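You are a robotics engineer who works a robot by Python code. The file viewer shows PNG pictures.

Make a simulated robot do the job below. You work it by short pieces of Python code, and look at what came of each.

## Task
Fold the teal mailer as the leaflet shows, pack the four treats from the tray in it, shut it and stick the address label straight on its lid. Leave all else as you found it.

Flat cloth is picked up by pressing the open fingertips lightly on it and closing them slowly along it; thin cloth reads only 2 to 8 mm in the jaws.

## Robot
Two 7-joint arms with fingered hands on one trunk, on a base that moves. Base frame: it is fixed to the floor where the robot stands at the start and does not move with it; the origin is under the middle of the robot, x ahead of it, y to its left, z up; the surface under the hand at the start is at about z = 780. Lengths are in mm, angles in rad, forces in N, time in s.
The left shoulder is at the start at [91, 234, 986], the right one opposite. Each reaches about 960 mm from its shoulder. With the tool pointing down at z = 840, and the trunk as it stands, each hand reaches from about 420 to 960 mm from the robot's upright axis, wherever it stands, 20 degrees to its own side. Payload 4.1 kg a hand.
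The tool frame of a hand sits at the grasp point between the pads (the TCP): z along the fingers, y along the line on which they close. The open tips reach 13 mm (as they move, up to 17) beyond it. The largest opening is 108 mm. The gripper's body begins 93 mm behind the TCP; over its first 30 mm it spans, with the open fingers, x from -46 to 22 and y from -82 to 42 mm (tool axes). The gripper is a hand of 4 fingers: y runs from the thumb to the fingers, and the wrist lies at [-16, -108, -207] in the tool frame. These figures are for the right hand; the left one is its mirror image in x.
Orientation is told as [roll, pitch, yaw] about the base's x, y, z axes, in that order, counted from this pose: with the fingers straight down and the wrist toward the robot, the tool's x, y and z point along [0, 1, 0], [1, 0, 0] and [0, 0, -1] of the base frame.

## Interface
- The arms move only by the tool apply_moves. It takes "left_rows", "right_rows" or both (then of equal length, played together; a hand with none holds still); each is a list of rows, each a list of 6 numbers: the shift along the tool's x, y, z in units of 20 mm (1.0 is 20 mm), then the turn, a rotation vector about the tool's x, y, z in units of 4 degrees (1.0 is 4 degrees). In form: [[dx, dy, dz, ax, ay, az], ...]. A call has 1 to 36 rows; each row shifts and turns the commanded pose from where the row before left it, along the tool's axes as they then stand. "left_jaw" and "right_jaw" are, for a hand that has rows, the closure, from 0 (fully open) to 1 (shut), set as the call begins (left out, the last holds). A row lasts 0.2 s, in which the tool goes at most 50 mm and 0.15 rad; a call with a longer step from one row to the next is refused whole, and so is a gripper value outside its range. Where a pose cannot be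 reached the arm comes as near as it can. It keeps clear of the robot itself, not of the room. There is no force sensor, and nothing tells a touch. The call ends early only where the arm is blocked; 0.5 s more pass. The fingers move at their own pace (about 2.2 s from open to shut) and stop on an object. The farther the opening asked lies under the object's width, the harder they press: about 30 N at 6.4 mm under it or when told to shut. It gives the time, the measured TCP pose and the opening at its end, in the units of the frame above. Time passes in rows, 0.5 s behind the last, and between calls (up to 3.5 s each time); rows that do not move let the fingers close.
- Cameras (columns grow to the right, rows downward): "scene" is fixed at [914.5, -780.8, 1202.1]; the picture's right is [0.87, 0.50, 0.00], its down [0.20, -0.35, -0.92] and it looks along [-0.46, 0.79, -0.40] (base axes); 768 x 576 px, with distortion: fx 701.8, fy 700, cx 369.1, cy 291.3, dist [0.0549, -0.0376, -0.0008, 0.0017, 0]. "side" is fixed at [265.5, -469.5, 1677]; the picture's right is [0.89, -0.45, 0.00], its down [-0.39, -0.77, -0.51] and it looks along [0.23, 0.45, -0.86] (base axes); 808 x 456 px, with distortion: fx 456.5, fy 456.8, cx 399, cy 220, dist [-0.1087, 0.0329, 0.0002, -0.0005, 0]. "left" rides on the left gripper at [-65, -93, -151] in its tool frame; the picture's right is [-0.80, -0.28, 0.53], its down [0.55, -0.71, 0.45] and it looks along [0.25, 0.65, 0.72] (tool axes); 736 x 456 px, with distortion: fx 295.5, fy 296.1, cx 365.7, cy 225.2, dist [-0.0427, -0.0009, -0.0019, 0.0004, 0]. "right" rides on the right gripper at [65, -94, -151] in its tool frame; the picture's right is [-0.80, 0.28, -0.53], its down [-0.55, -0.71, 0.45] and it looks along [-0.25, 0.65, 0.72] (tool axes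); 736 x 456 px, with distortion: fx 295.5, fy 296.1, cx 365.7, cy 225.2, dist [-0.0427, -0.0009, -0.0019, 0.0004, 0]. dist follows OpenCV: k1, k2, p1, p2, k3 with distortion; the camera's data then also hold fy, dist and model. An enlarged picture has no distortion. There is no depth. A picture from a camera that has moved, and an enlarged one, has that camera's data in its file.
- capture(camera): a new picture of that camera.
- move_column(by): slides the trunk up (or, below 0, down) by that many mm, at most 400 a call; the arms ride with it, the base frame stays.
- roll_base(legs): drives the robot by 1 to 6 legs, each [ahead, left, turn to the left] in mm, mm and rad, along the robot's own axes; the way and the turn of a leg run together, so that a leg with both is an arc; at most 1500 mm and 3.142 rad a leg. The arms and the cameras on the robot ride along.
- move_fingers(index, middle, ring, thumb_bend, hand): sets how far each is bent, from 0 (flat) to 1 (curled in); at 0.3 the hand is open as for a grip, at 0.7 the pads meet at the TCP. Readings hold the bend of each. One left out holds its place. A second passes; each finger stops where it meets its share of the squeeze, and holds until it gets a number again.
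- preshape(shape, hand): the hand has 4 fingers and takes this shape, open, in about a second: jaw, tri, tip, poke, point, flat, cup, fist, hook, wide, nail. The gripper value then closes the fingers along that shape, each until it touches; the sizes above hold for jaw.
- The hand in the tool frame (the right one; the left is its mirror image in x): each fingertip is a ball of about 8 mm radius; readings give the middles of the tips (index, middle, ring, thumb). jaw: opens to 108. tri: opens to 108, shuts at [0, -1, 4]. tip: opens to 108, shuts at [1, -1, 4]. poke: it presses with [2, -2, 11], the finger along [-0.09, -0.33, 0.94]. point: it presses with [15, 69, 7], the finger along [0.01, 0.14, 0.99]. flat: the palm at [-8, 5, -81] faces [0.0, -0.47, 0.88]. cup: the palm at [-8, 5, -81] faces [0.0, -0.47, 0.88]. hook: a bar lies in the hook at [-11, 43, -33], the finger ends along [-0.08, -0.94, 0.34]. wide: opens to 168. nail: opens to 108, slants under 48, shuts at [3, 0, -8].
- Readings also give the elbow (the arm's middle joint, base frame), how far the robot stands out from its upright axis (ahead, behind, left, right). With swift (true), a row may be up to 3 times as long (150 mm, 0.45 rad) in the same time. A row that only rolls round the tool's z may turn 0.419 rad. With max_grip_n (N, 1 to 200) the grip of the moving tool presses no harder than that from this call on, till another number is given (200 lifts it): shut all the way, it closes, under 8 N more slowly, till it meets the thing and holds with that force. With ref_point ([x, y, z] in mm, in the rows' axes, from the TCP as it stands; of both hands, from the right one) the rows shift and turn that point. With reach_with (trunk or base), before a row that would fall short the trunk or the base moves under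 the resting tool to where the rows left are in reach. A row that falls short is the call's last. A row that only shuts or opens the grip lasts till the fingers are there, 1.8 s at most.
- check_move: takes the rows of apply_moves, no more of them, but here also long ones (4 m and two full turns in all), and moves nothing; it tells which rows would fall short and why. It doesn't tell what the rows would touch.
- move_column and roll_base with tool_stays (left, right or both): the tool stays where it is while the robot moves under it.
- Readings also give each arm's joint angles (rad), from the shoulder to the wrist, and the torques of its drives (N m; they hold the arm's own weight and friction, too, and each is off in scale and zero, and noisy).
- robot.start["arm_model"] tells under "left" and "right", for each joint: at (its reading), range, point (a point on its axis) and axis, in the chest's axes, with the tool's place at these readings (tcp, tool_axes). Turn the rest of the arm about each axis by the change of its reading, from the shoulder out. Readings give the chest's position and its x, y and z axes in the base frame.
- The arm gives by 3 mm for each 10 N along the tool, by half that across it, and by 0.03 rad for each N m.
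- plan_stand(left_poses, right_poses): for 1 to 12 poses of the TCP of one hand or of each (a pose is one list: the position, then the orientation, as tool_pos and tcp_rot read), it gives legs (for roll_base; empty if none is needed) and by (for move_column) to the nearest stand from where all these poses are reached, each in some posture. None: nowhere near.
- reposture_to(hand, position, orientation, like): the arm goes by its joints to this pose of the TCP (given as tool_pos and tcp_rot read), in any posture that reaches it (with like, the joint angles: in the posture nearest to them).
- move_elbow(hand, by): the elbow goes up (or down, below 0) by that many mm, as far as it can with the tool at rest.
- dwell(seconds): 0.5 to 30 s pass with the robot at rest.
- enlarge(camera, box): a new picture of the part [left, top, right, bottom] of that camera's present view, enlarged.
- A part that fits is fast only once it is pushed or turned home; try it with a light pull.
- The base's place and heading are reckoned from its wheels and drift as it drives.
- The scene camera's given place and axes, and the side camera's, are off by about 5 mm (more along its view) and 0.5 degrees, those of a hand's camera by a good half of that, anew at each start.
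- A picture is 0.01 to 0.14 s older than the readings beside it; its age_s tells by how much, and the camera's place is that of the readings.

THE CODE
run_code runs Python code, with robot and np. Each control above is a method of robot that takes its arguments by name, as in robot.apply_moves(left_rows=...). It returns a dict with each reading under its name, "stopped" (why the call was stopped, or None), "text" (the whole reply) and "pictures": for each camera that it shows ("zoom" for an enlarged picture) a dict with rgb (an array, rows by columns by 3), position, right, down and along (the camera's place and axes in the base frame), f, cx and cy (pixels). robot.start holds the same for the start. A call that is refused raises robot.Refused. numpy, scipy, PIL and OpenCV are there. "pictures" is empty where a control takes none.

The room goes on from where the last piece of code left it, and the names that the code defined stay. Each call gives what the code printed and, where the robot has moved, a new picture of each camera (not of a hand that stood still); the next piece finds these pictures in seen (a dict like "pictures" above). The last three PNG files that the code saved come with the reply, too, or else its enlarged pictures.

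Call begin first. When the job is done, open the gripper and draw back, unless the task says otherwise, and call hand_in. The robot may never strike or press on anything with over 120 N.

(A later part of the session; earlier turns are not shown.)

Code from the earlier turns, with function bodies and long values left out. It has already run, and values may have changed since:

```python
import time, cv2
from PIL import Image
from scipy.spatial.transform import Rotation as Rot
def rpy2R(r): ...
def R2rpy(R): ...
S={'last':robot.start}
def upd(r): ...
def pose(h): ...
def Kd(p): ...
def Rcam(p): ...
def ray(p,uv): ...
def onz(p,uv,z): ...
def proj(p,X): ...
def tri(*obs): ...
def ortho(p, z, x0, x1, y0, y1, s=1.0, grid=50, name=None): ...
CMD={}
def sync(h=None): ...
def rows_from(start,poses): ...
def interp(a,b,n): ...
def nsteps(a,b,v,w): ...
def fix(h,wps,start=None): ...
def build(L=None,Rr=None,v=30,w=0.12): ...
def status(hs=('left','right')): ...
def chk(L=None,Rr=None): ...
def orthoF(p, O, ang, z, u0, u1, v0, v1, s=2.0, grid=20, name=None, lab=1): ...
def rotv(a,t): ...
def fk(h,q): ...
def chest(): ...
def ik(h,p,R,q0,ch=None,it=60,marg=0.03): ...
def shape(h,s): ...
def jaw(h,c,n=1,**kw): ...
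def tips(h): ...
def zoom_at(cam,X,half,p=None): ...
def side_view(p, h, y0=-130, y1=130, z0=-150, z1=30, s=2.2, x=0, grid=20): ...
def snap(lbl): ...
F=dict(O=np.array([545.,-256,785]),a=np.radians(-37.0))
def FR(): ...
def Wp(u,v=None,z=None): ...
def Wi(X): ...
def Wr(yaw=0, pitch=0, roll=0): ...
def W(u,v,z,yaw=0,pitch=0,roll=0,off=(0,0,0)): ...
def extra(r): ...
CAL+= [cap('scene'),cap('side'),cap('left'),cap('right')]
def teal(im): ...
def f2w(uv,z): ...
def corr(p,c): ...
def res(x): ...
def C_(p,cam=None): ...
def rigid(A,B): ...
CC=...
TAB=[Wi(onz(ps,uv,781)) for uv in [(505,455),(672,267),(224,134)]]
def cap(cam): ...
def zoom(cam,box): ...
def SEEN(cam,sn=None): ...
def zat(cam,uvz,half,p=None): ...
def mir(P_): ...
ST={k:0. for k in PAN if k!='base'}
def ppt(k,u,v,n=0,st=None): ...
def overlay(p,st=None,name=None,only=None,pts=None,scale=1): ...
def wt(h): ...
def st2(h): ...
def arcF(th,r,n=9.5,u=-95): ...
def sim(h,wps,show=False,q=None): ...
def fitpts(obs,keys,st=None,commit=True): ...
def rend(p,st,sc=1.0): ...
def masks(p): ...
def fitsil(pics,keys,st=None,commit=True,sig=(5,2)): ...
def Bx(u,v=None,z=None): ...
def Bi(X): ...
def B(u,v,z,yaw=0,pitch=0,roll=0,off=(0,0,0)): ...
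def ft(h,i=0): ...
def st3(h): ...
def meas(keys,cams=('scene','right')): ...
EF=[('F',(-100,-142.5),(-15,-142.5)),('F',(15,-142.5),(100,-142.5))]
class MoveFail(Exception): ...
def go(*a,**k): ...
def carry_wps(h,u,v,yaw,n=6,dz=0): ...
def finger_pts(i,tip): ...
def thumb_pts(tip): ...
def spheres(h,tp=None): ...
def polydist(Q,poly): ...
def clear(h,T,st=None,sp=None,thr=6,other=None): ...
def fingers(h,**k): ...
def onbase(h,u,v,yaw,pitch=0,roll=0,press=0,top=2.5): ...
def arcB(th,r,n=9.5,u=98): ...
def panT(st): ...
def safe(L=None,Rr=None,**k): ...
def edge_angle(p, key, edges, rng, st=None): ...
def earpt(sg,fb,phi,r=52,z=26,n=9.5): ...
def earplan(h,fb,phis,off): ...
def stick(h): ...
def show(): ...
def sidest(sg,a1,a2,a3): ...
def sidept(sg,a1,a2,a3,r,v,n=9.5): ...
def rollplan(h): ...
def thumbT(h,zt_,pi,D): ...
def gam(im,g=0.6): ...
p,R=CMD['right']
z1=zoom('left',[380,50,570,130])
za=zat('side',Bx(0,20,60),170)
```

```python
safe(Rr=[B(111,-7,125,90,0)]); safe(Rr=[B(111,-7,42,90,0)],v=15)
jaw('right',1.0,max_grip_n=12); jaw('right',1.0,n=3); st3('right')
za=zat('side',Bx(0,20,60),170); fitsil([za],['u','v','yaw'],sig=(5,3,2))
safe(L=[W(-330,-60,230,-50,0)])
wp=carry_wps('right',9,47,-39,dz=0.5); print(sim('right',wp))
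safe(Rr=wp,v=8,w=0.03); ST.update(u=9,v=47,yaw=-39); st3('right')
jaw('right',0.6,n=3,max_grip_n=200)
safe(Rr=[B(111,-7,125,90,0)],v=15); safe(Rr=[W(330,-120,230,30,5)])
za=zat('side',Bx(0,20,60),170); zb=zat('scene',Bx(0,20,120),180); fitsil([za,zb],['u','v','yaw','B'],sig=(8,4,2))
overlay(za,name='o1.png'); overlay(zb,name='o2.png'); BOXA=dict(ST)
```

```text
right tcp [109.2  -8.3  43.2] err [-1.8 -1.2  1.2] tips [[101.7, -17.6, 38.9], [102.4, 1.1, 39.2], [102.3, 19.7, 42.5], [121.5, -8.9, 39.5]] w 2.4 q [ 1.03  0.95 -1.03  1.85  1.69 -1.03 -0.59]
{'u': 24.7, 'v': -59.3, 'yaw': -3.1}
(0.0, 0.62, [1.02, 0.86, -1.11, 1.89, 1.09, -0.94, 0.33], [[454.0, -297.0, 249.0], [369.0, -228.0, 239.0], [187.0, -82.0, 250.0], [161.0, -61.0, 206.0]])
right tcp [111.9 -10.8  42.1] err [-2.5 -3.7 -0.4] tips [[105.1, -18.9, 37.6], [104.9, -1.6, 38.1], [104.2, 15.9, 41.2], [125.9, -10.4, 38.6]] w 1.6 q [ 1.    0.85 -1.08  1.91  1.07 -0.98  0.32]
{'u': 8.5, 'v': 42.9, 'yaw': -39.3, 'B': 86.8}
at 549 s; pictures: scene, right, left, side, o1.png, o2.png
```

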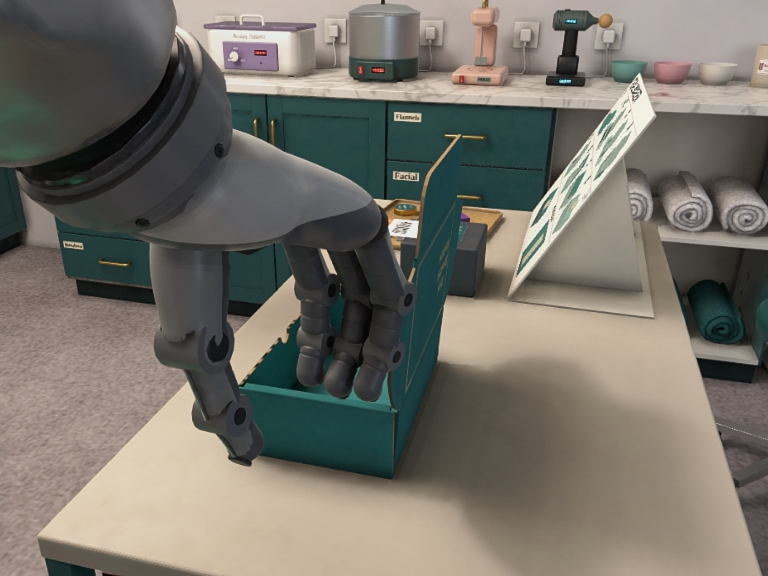

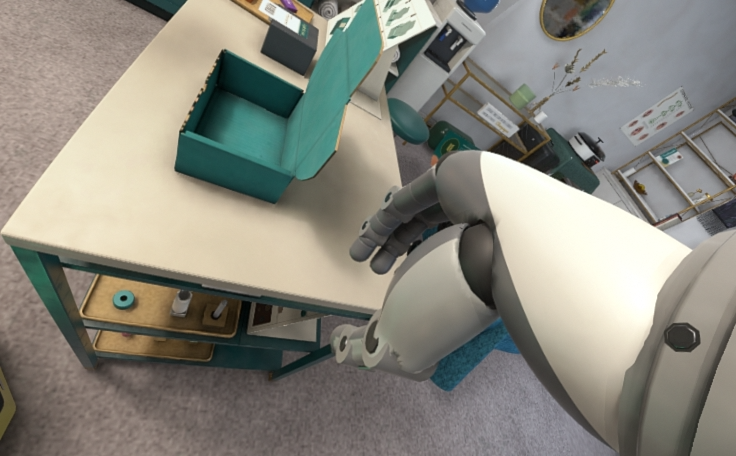

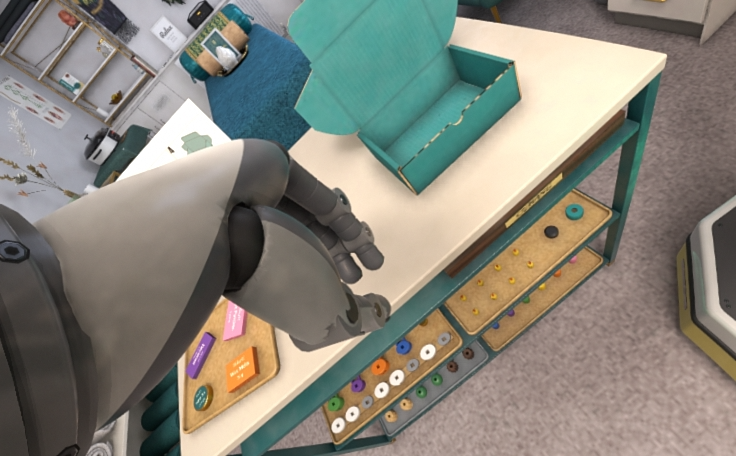

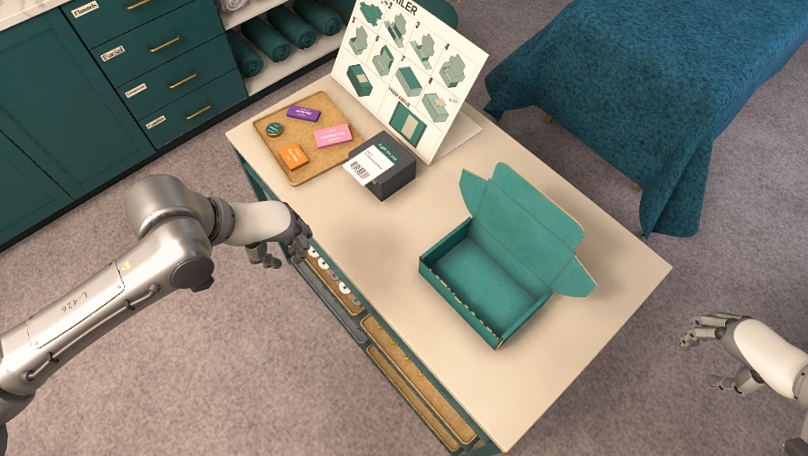

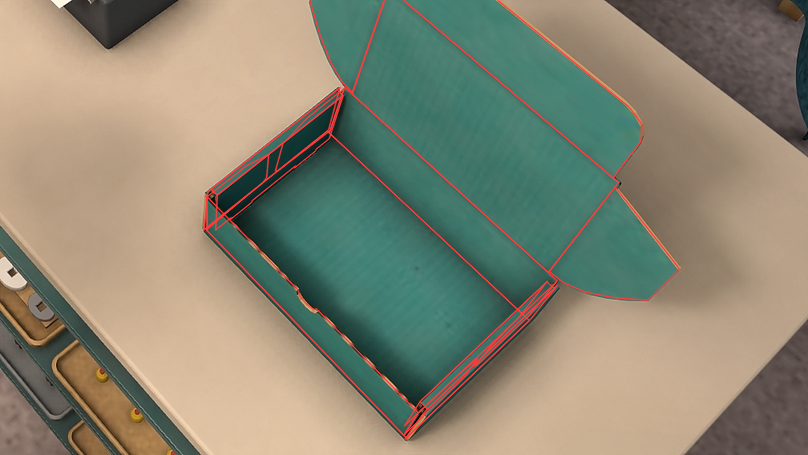

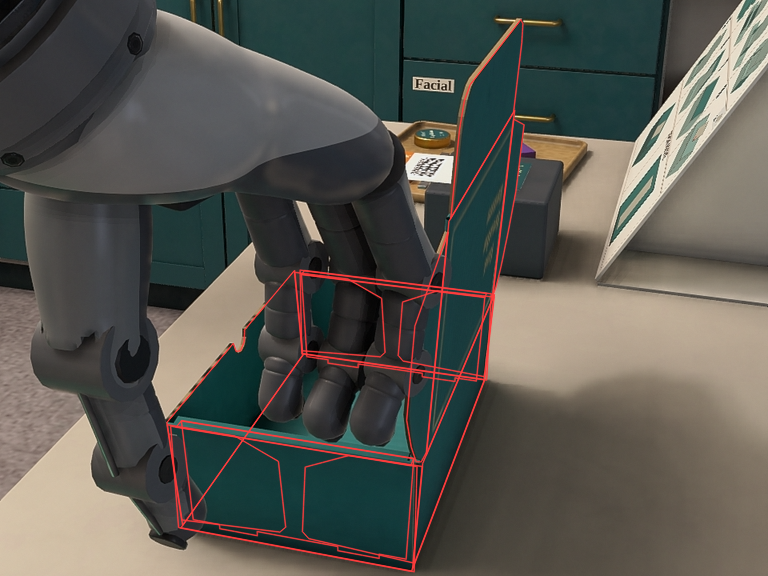

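```python
REFA={c:cap(c) for c in ('left','right')}
safe(L=[W(-330,-80,340,-30,15)],Rr=[W(330,-80,340,30,15)])
REFA.update({c:cap(c) for c in ('scene','side')})
x_,y_,h_=S['last']['robot x, y, heading']; tgt=Wp(Bx(0,-680,0))[:2]; ht=F['a']+np.pi/2+np.radians(ST['yaw']); print(tgt,ht)
hm=(h_+ht)/2; d=tgt-[x_,y_]; leg=[float(d@[np.cos(hm),np.sin(hm)]),float(d@[-np.sin(hm),np.cos(hm)]),0]
r=upd(robot.roll_base(legs=[[0,0,float(hm-h_)],leg,[0,0,float(ht-hm)]])); print(extra(r),r['robot x, y, heading']); sync()
```

```text
[ -81.92028205 -375.95899262] 0.24463802238789245
 [-78.2, -387.4, 0.252]
at 556 s; pictures: scene, right, left, side
```

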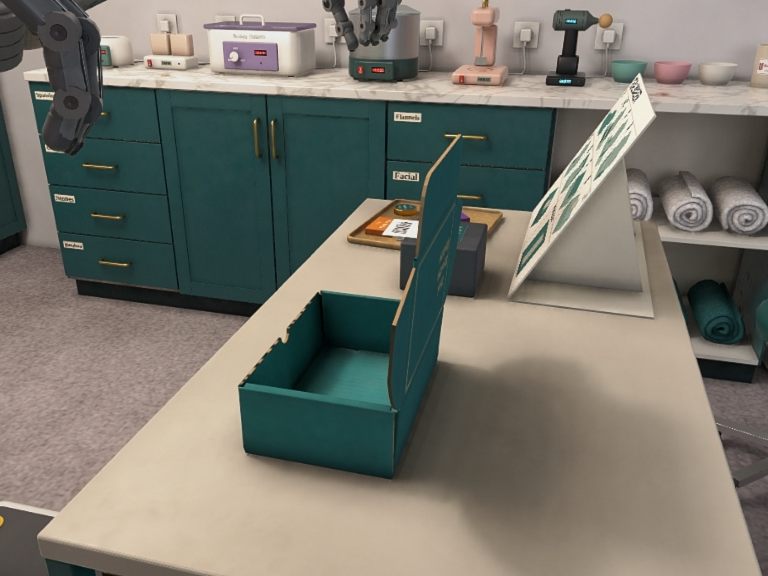

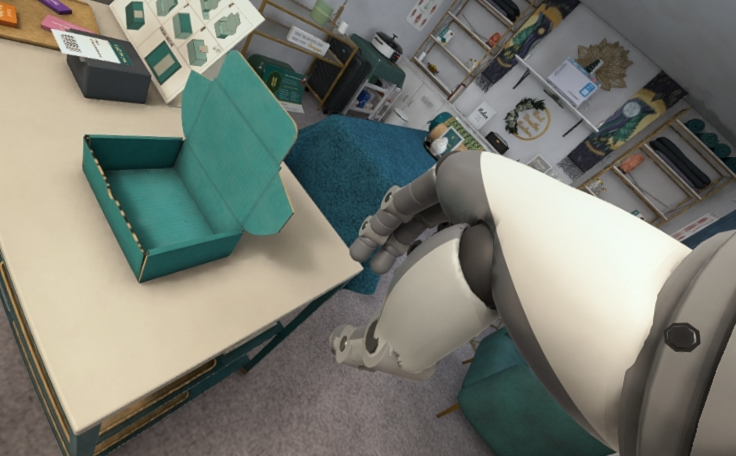

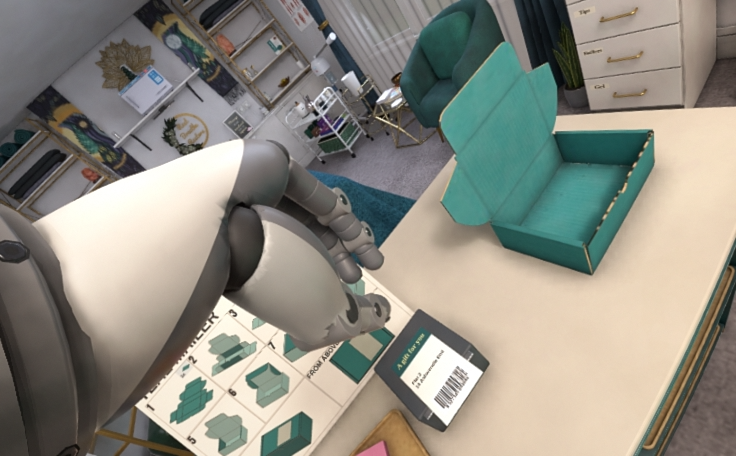

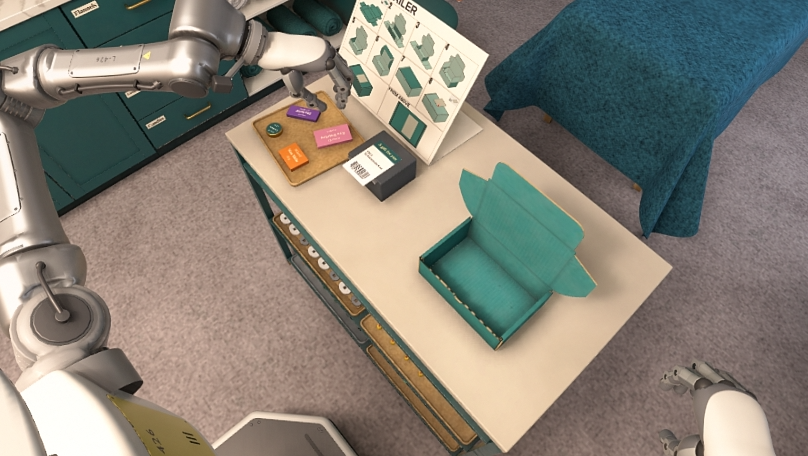

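```python
VB=[cap('left'),cap('right')]
safe(L=[B(-240,-60,170,-35,0)],Rr=[B(240,-60,170,35,0)]); upd(robot.dwell(seconds=0.7)); VB+=[cap('left'),cap('right')]
safe(L=[B(-200,-120,110,-15,5)],Rr=[B(200,-120,110,15,5)]); upd(robot.dwell(seconds=0.7)); VB+=[cap('left'),cap('right')]
for p in VB: fitsil([p],['u','v','yaw'],sig=(6,3,1.5),commit=False)
fitsil(VB[2:],['u','v','yaw'],sig=(6,3,1.5))
Image.fromarray(np.vstack([np.hstack([overlay(p) for p in VB[i:i+2]]) for i in (0,2,4)])).save('o1.png')
```

```text
{'u': 14.0, 'v': 39.1, 'yaw': -39.3}
{'u': 12.5, 'v': 38.9, 'yaw': -39.5}
{'u': 11.7, 'v': 41.4, 'yaw': -38.6}
{'u': 10.7, 'v': 41.0, 'yaw': -39.4}
{'u': 11.9, 'v': 38.8, 'yaw': -38.6}
{'u': 11.4, 'v': 40.3, 'yaw': -39.1}
{'u': 11.3, 'v': 40.4, 'yaw': -39.1}
at 562 s; pictures: scene, right, left, side, o1.png
```

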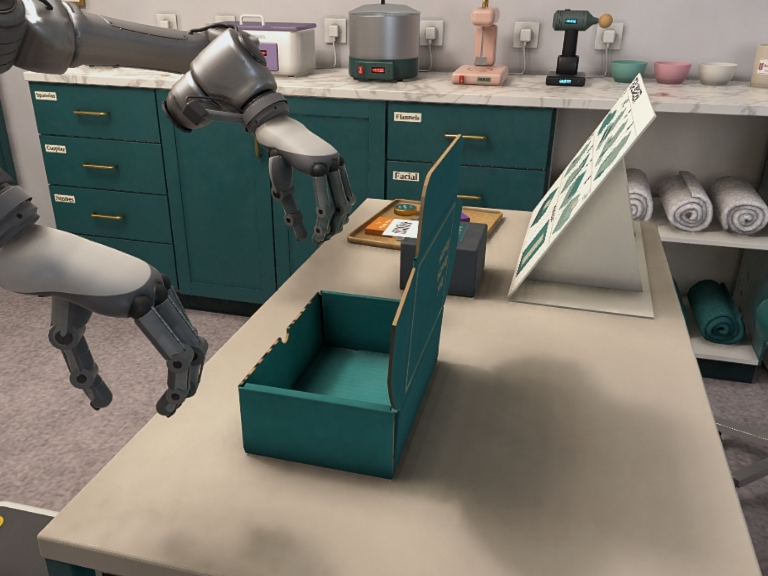

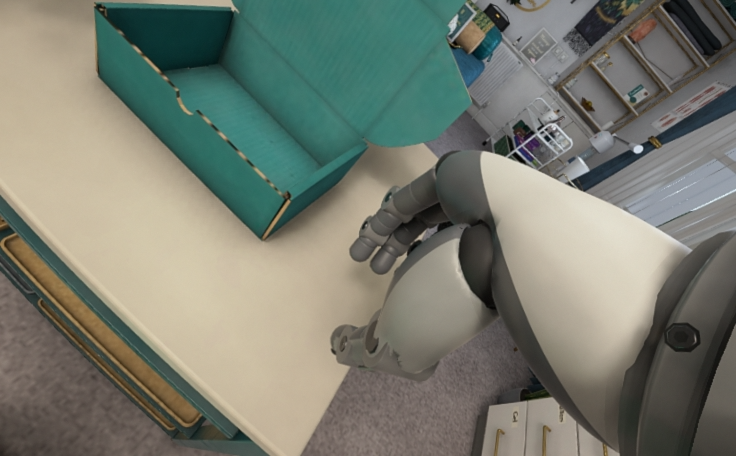

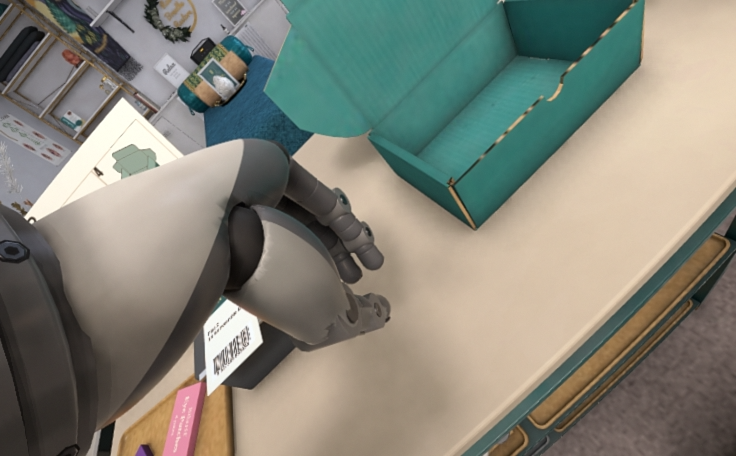

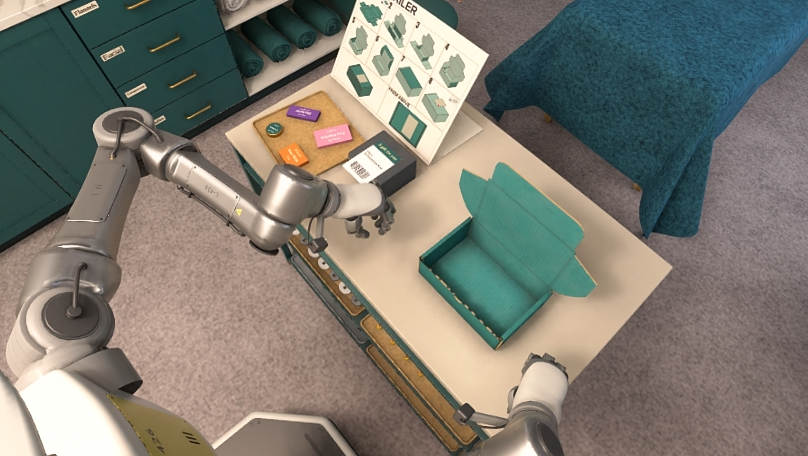

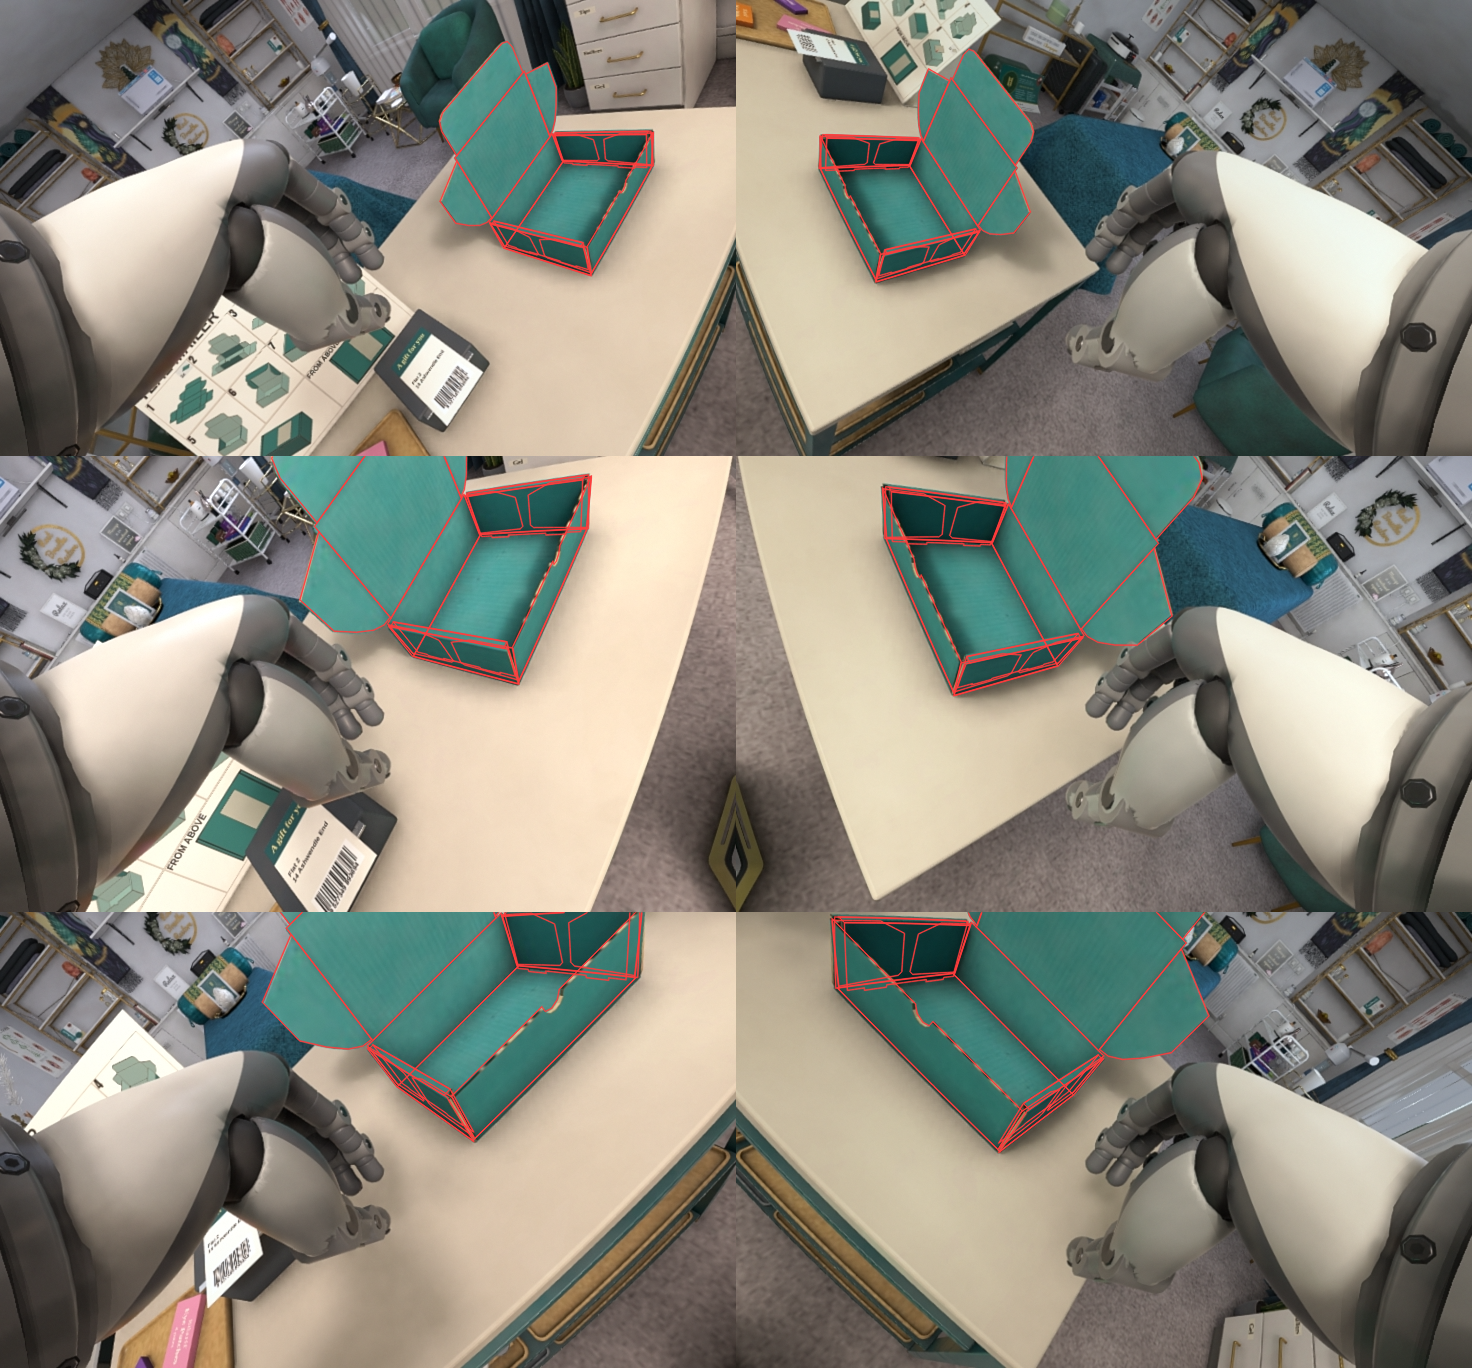

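```python
cA=Wp(BOXA['u'],BOXA['v'],0); cB=Wp(ST['u'],ST['v'],0); dR=Rot.from_euler('z',ST['yaw']-BOXA['yaw'],degrees=True).as_matrix()
DR={'R':dR,'t':cB-dR@cA}
def C_(p,cam=None):
    cam=cam or p['cam']; q=corr(p,CC[cam])
    if cam in('scene','side'):
        q['position']=DR['R']@q['position']+DR['t']
        for k in('right','down','along'): q[k]=DR['R']@q[k]
    return q
FIX={'scene':C_(CAL[0]),'side':C_(CAL[1])}
tabB=[DR['R']@Wp(t)+DR['t'] for t in TAB]
F['a']=F['a']+np.radians(ST['yaw']); F['O']=cB.copy(); ST.update(u=0.,v=0.,yaw=0.)
TAB=[Wi(t) for t in tabB]; TABP=[TAB[0][:2],TAB[1][:2],TAB[1][:2]+TAB[2][:2]-TAB[0][:2],TAB[2][:2]]; print(np.round(TAB))
print('robot',Wi([*S['last']['robot x, y, heading'][:2],781]))
ZT=zoom('side',[235,85,425,205]); ZS=zoom('scene',[335,180,515,300])
a=orthoF(ZT,F['O'],F['a'],781+20,-740,-300,-220,120,2.2,name='o1.png')
safe(L=[W(-330,-140,230,-15,0),W(-600,-130,190,0,0)]); upd(robot.dwell(seconds=0.7)); T1=cap('left')
orthoF(T1,F['O'],F['a'],781+20,-740,-300,-220,120,2.2,name='o2.png');
```

```text
[[ 259. -196.    0.]
 [ 254.  366.    0.]
 [-736. -198.    0.]]
robot [   6.14928912 -678.97006829    0.        ]
at 567 s; pictures: scene, left, side, o1.png, o2.png
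```

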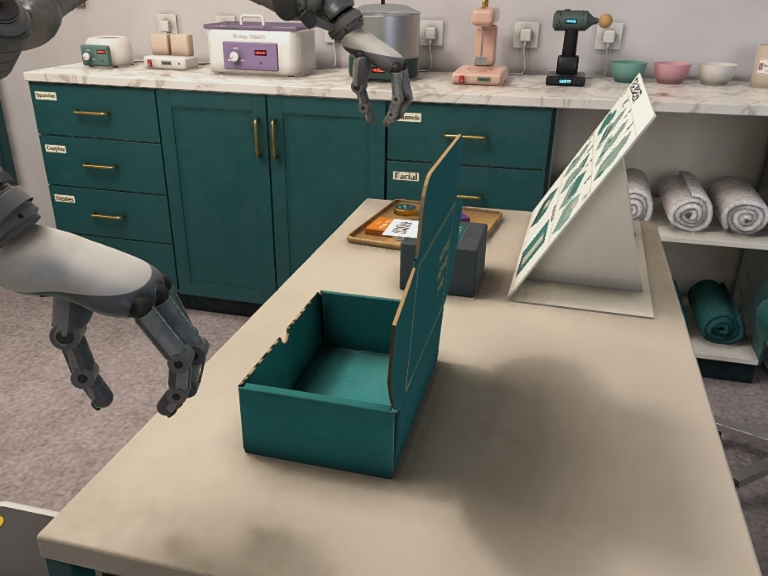

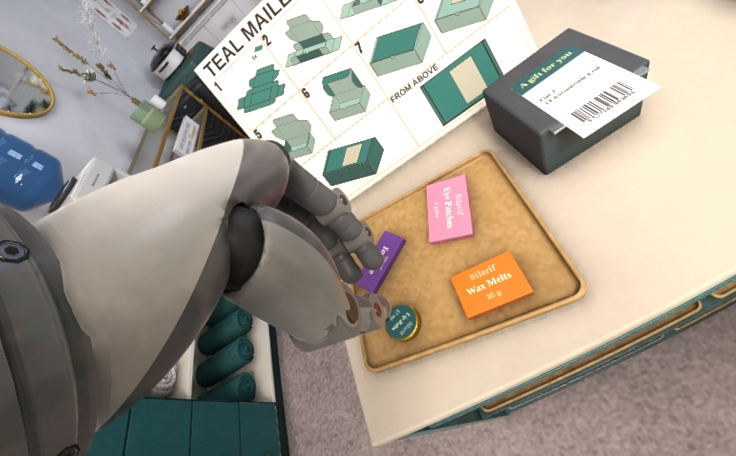

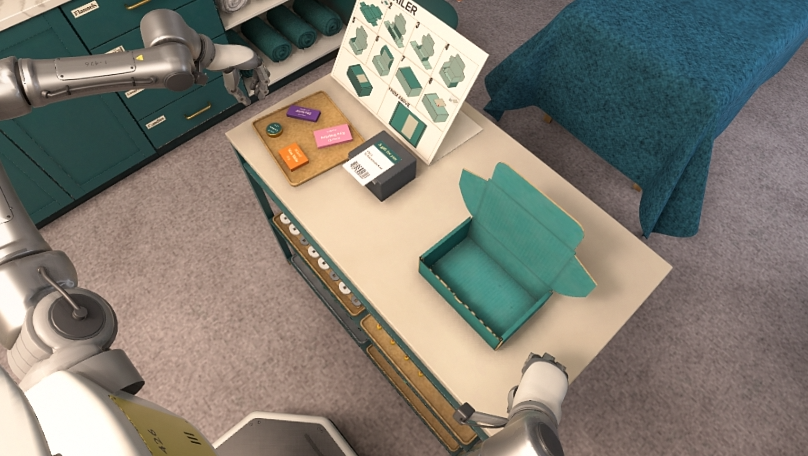

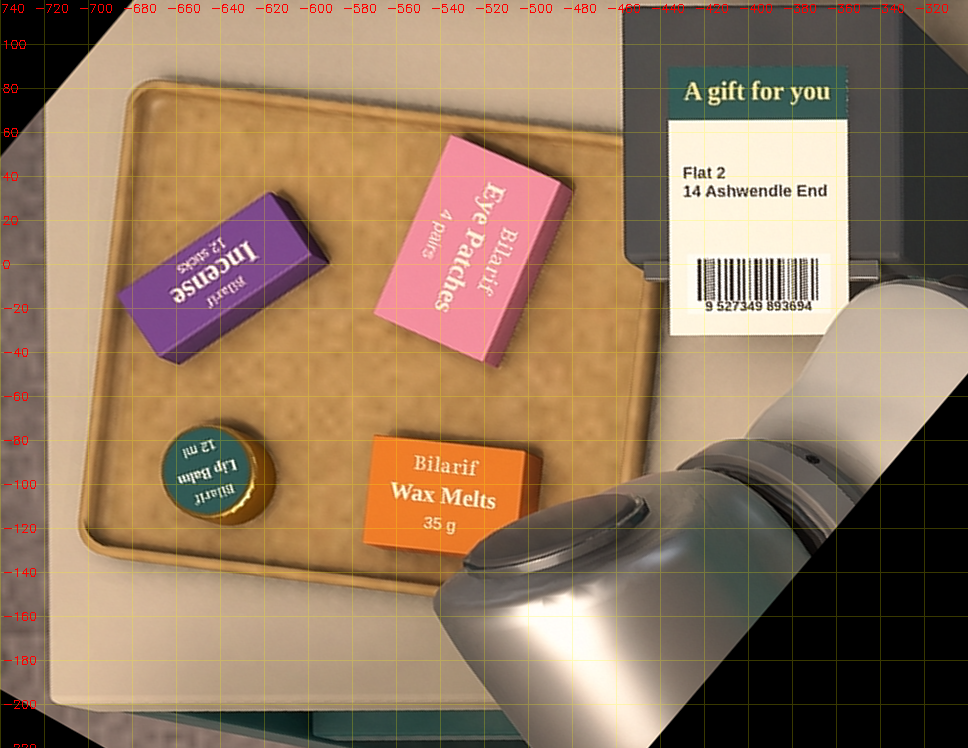

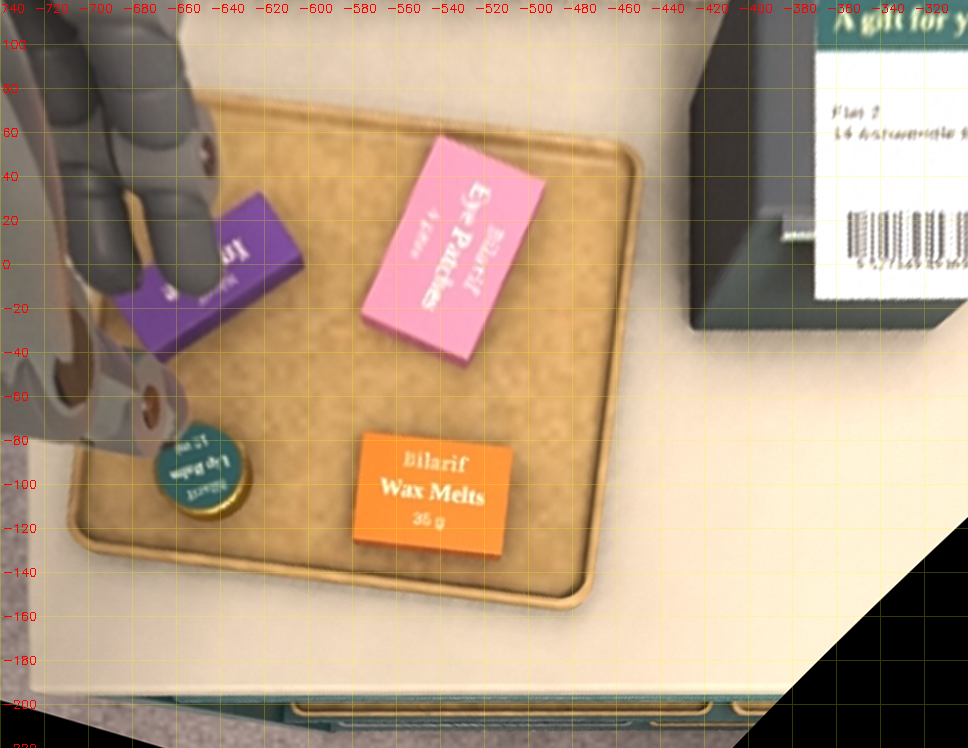

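```python
safe(L=[W(-730,-70,130,-25,0)]); upd(robot.dwell(seconds=0.7)); T2=cap('left')
safe(L=[W(-610,-90,130,30,-5)]); upd(robot.dwell(seconds=0.7)); T3=cap('left')
def colmask(im,name):
    hsv=cv2.cvtColor(im,cv2.COLOR_RGB2HSV).astype(float); h,s,v=hsv[...,0]*2,hsv[...,1]/255,hsv[...,2]/255
    return {'pink':(h>320)&(h<358)&(s>0.25),'orange':(h>12)&(h<31)&(s>0.68),'purple':(h>260)&(h<300)&(s>0.3),'balm':(h>150)&(h<195)&(s>0.25)}[name]
# height from photo-consistency of each top face
CEN={'pink':(-532,7),'orange':(-543,-104),'purple':(-645,-4),'balm':(-649,-94)}
TR={}
for n,(cu,cv_) in CEN.items():
    best=[]
    for z in np.arange(8,40,1.):
        ims=[cv2.cvtColor(orthoF(p,F['O'],F['a'],781+z,cu-16,cu+16,cv_-16,cv_+16,2,grid=0),cv2.COLOR_RGB2GRAY).astype('f4') for p in ((T1,T2,T3) if n!='purple' else (T2,T3))]
        ims=[cv2.GaussianBlur(i,(0,0),2) for i in ims]; ims=[(i-i.mean())/i.std() for i in ims]
        best.append((np.mean([(ims[i]*ims[j]).mean() for i in range(len(ims)) for j in range(i)]),z))
    sc,z=max(best); print(n,round(float(sc),2),z); TR[n]=z
Image.fromarray(np.hstack([orthoF(p,F['O'],F['a'],781+22,-720,-440,-170,100,2.6) for p in (T2,T3)])).save('o1.png')
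```

```text
pink 0.35 9.0
orange 0.49 26.0
purple -0.0 29.0
balm 0.05 14.0
at 572 s; pictures: scene, left, side, o1.png
```

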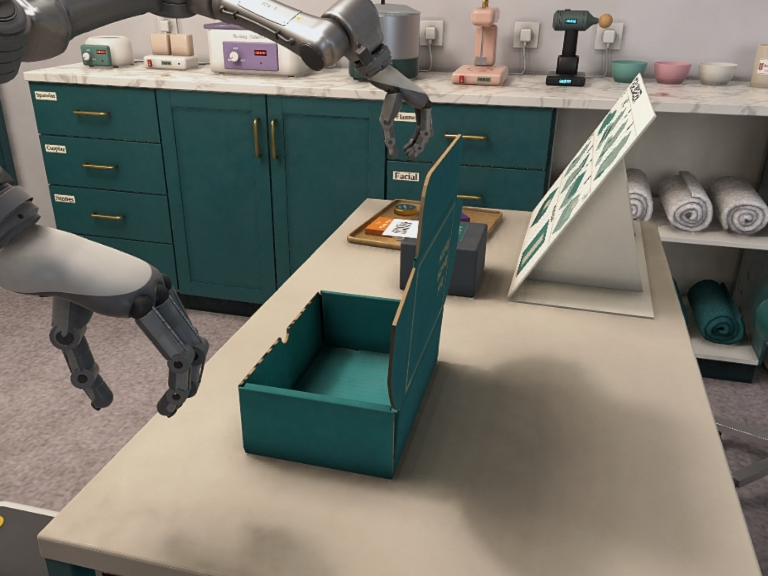

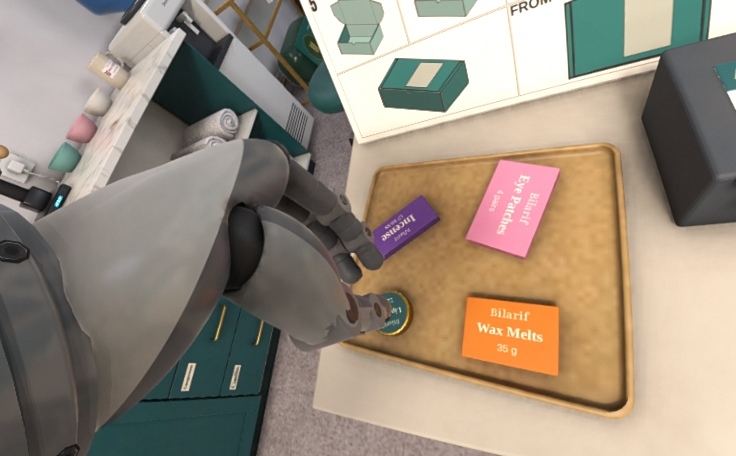

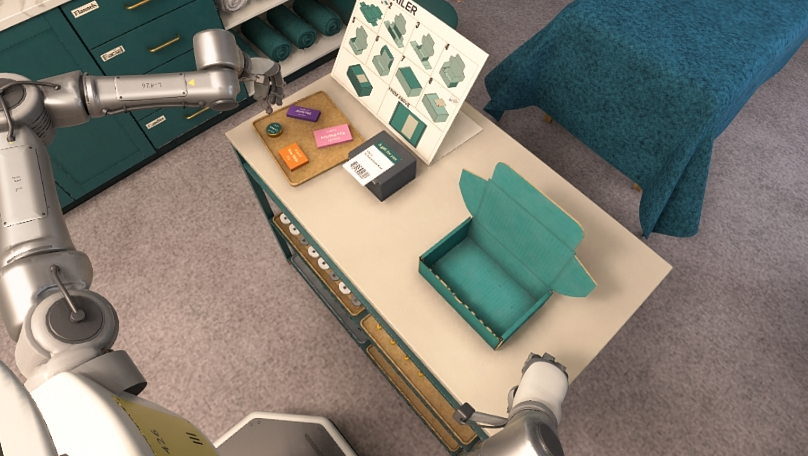

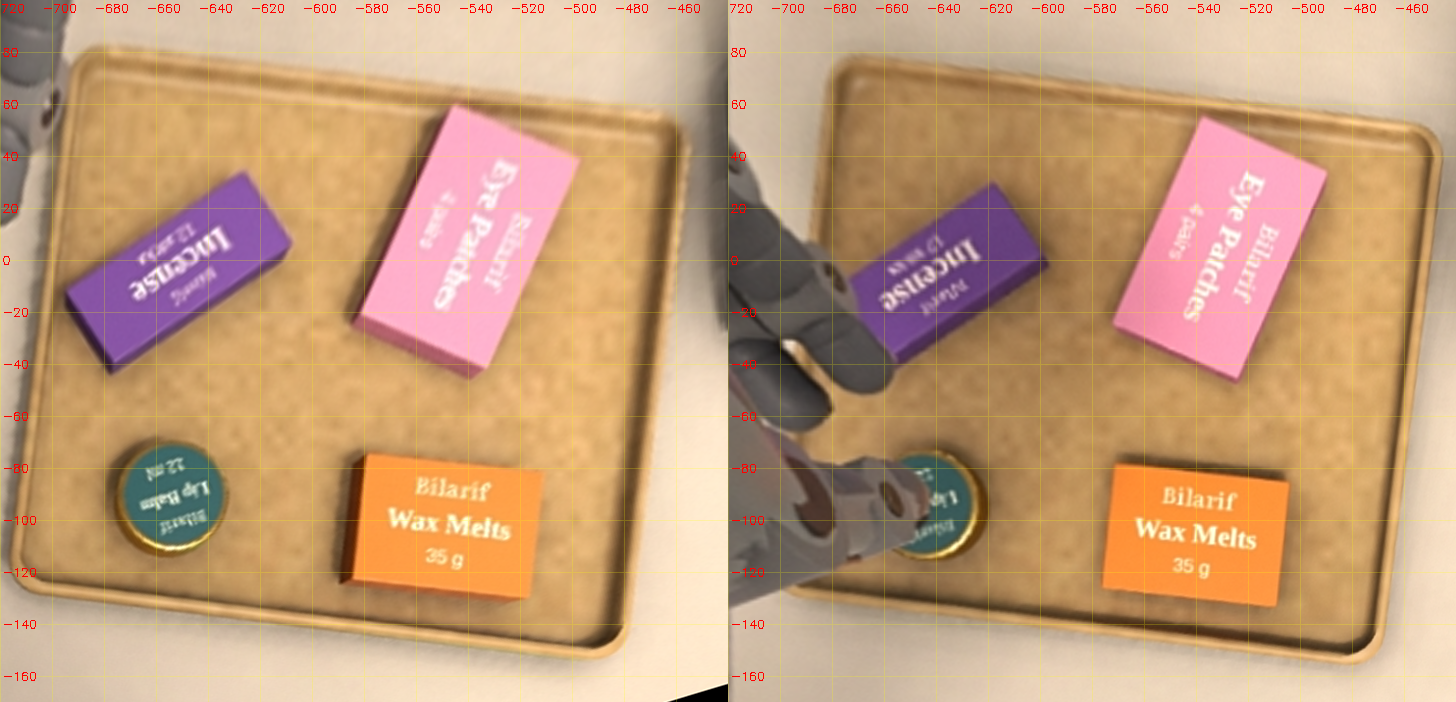

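```python
def tri2(*obs):
    X,e=tri(*[(p,proj(p,Wp(u,v,z))[0]) for p,(u,v,z) in obs]); return np.round(Wi(X),1),np.round(e,1)
def o2(px,py): return (-720+px/2.6,100-py/2.6,22)
def o3(px,py): return (-720+(px-728)/2.6,100-py/2.6,22)
def o1(px,py): return (-740+px/2.2,120-py/2.2,20)
D={'orTL':[o1(363,432),o2(366,454),o3(1116,464),o1(374,435)],'orTR':[o1(512,447),o2(542,471),o3(1289,482),o1(525,451)],'orBL':[o1(354,539),o2(353,579),o3(1103,588),o1(364,542)],
'pkTL':[o1(441,135),o2(456,103),o3(1204,117),o1(451,135)],'pkTR':[o1(545,181),o2(580,158),o3(1327,171),o1(559,181)],'pkBL':[o1(362,313),o2(363,313),o3(1114,324),o1(374,312)],'pkBR':[o1(468,361),o2(486,368),o3(1238,377),o1(484,359)],
'puT':[o1(261,192),o2(243,171),o3(992,183),o1(271,192)],'puR':[o1(303,252),o2(292,241),o3(1040,254),o1(311,249)]}
for k,v in D.items(): print(k,tri2((T1,v[0]),(T2,v[1]),(T3,v[2])),tri2((T1,v[0]),(T2,v[1]),(T3,v[2]),(ZT,v[3])))
print([np.round(Wi(p['position'])) for p in (T1,T2,T3)])
Image.fromarray(ZS['rgb']).save('o1.png')
```

```text
orTL (array([-574.5,  -73.9,   13.7]), array([1.2, 2.5, 3.4])) (array([-574.7,  -74.6,   14.3]), array([1.2, 3. , 3.1, 1.2]))
orTR (array([-505.7,  -81.3,   15.2]), array([1.1, 2.7, 3.4])) (array([-505.7,  -81.7,   14.9]), array([1.4, 3.2, 3. , 1.5]))
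orBL (array([-579.2, -123.3,   13.4]), array([0.8, 2.5, 3.1])) (array([-579.4, -123.7,   13.9]), array([0.8, 2.8, 2.9, 1. ]))
pkTL (array([-539. ,   65. ,   12.8]), array([0.5, 2.9, 3.1])) (array([-539.4,   62.8,   14.7]), array([0.4, 3.5, 2.8, 1.5]))
pkTR (array([-490.3,   42.8,   13.6]), array([1. , 2.8, 3.3])) (array([-490.6,   41.8,   14.3]), array([1. , 3.2, 3. , 1.3]))
pkBL (array([-575.4,  -17.7,   12.5]), array([0.9, 2.8, 3.3])) (array([-575.5,  -18.4,   13.3]), array([0.8, 3. , 3.1, 0.7]))
pkBR (array([-525.9,  -39. ,   11.7]), array([1.1, 2.7, 3. ])) (array([-526.1,  -39.5,   12.2]), array([0.9, 3. , 2.8, 0.7]))
puT (array([-623.3,   38.3,   13. ]), array([0.1, 2.7, 2.8])) (array([-623.1,   37.2,   13.7]), array([0.6, 3.2, 2.3, 1.4]))
puR (array([-603.9,   10.1,   13.4]), array([0.3, 2.9, 3.1])) (array([-603.9,    9.7,   13.8]), array([0.4, 3. , 3. , 0.2]))
[array([-538., -224.,  334.]), array([-716., -179.,  279.]), array([-514., -130.,  284.])]
at 572 s; pictures: o1.png
```

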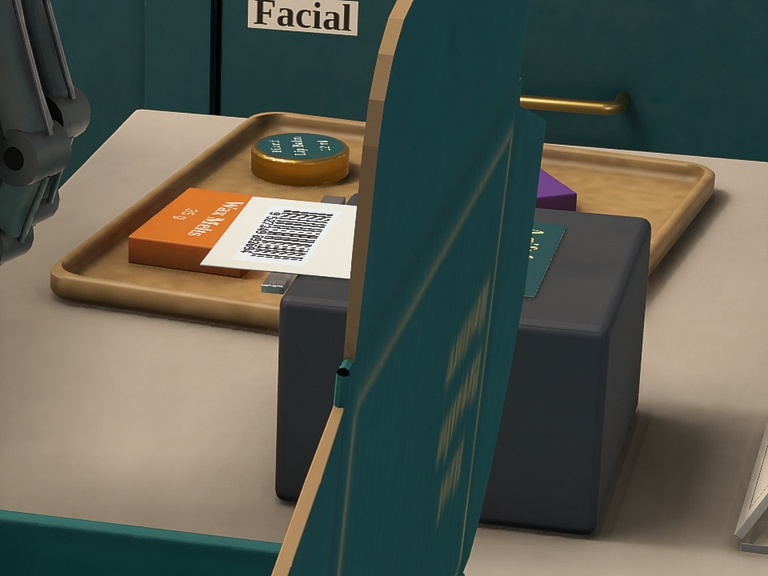

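```python
IT={'purple':(-647.7,-1.7,(35,-145),33),'pink':(-532.6,10.6,(67,-113),53),'orange':(-542.3,-103.5,(84,-96),69),'balm':(-649,-92,(0,-30,30),42)}
for n,(u,v,ys,wd) in IT.items():
    for y in ys:
        wp=[W(u,v,130,30+(y-30)/2),W(u,v,120,y),W(u,v,16,y)]
        print(n,y,chk(L=wp)['text'].split('\n')[0][:120],sim('left',wp)[:3])
shape('left','tri'); jaw('left',0.55); upd(robot.dwell(seconds=0.8)); print(S['last']['left_fingertips'],S['last']['left_grip_width'])
```

```text
purple 35 every row is in reach (0.0, 0.78, [0.85, 1.36, -1.17, 1.39, 0.95, -0.83, 1.16])
purple -145 left hand would fall short: row 1, 2, 3 (row 1: the arm is stretched; short by 10.0 mm and 0.14 rad; no clear posture re (120.1, 0.03, [1.2, 0.93, -1.02, 0.46, 1.58, -1.98, -2.75])
pink 67 every row is in reach (0.0, 0.45, [0.97, 1.17, -1.21, 1.52, 0.81, -1.43, 1.86])
pink -113 left hand would fall short: row 2, 3 (row 2: the arm is stretched; short by 5.0 mm and 0.559 rad; no clear posture reach (65.6, 0.03, [1.08, 0.89, -0.61, 0.65, 1.63, -1.96, -2.01])
orange 84 every row is in reach (0.1, 0.27, [0.87, 1.36, -1.19, 1.87, 0.89, -1.62, 2.26])
orange -96 every row is in reach (0.0, 0.34, [0.91, 1.26, -0.94, 1.09, 2.16, -1.55, -1.73])
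balm 0 every row is in reach (0.1, 0.72, [0.74, 1.62, -1.19, 1.59, 1.52, -0.45, 0.25])
balm -30 every row is in reach (0.1, 0.69, [0.73, 1.5, -0.97, 1.26, 2.17, -0.82, -0.86])
balm 30 every row is in reach (0.0, 0.72, [0.69, 1.6, -1.19, 1.69, 0.87, -0.68, 1.28])
[[-10.1, 32.2, 4.1], [9.3, 32.0, 3.6], [27.2, -8.5, -60.8], [3.3, -32.3, 3.6]] 47.4
at 576 s; pictures: scene, left, side
```

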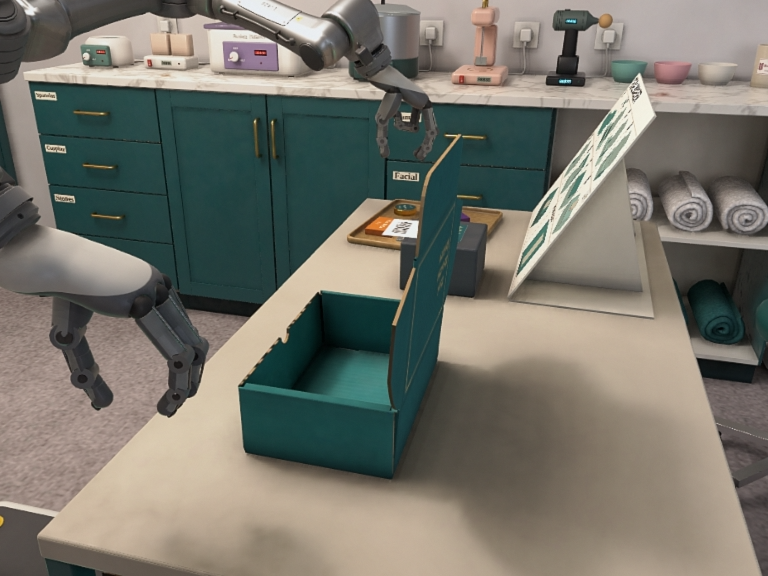

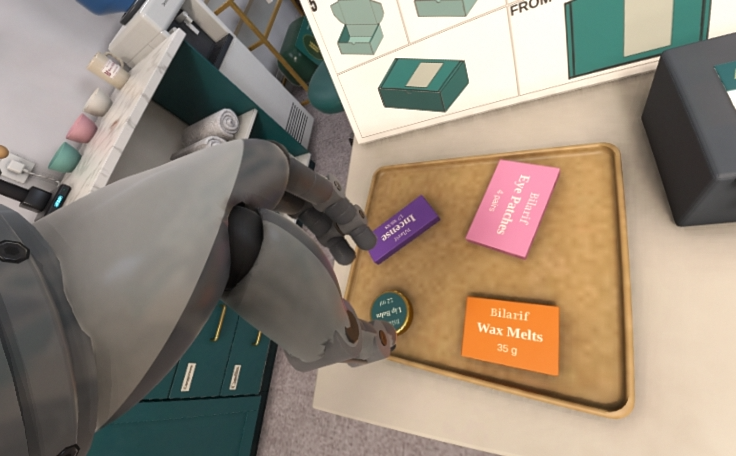

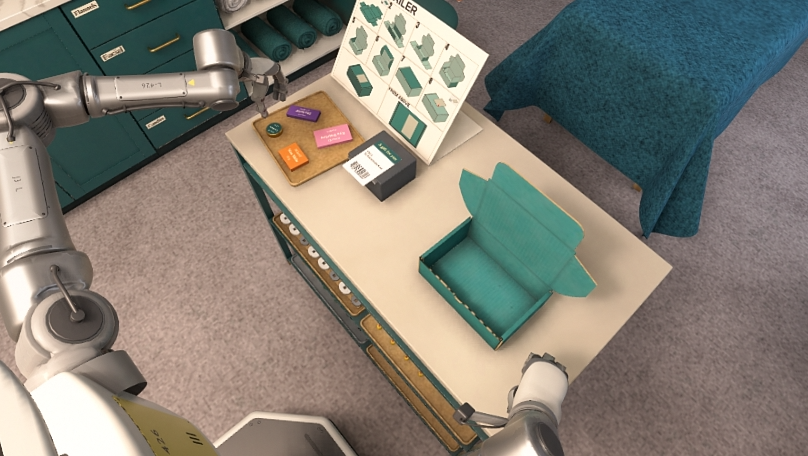

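```python
def box3(p,cu,cv_,ang,L,Wd,z,im=None):
    im=np.ascontiguousarray(p['rgb']).copy() if im is None else im; a=np.radians(ang); e=np.array([np.cos(a),np.sin(a)]); n=np.array([-e[1],e[0]])
    Q=[np.r_[np.array([cu,cv_])+e*L/2*s1+n*Wd/2*s2,z] for s1,s2 in((1,1),(1,-1),(-1,-1),(-1,1))]
    uv=proj(p,Wp(np.array(Q))); cv2.polylines(im,[np.round(uv*16).astype(np.int32)],True,(0,255,255),1,cv2.LINE_AA,4); return im
jaw('left',0.5)
gu,gv=-647.7+4*0.82,-1.7+4*0.57
safe(L=[W(gu,gv,110,35),W(gu,gv,36,35)]); upd(robot.dwell(seconds=0.6)); st3('left')
p=zoom('left',[290,170,500,370]); im=box3(p,-647.7,-1.7,35,84,33,16)
for t in wt('left')[[0,1,3]]:
    for z,c in((t[2],(255,255,0)),(13,(255,0,0))): cv2.circle(im,tuple(int(a) for a in proj(p,Wp(t[0],t[1],z))[0]),3,c,-1)
Image.fromarray(im).save('o1.png')
q=zat('side',(gu,gv,20),70); overlay(q,only=[],pts=wt('left')[[0,1,3]],name='o2.png');
```

```text
left tcp [-645.8    3.1   36.3] err [-1.4  2.5  0.3] tips [[-658.1, 37.4, 32.9], [-673.4, 26.9, 33.0], [-663.1, -19.9, 97.0], [-628.1, -27.0, 33.5]] w 53.0 q [ 0.86  1.38 -1.14  1.41  0.96 -0.86  1.14]
at 579 s; pictures: scene, left, side, o1.png, o2.png
```

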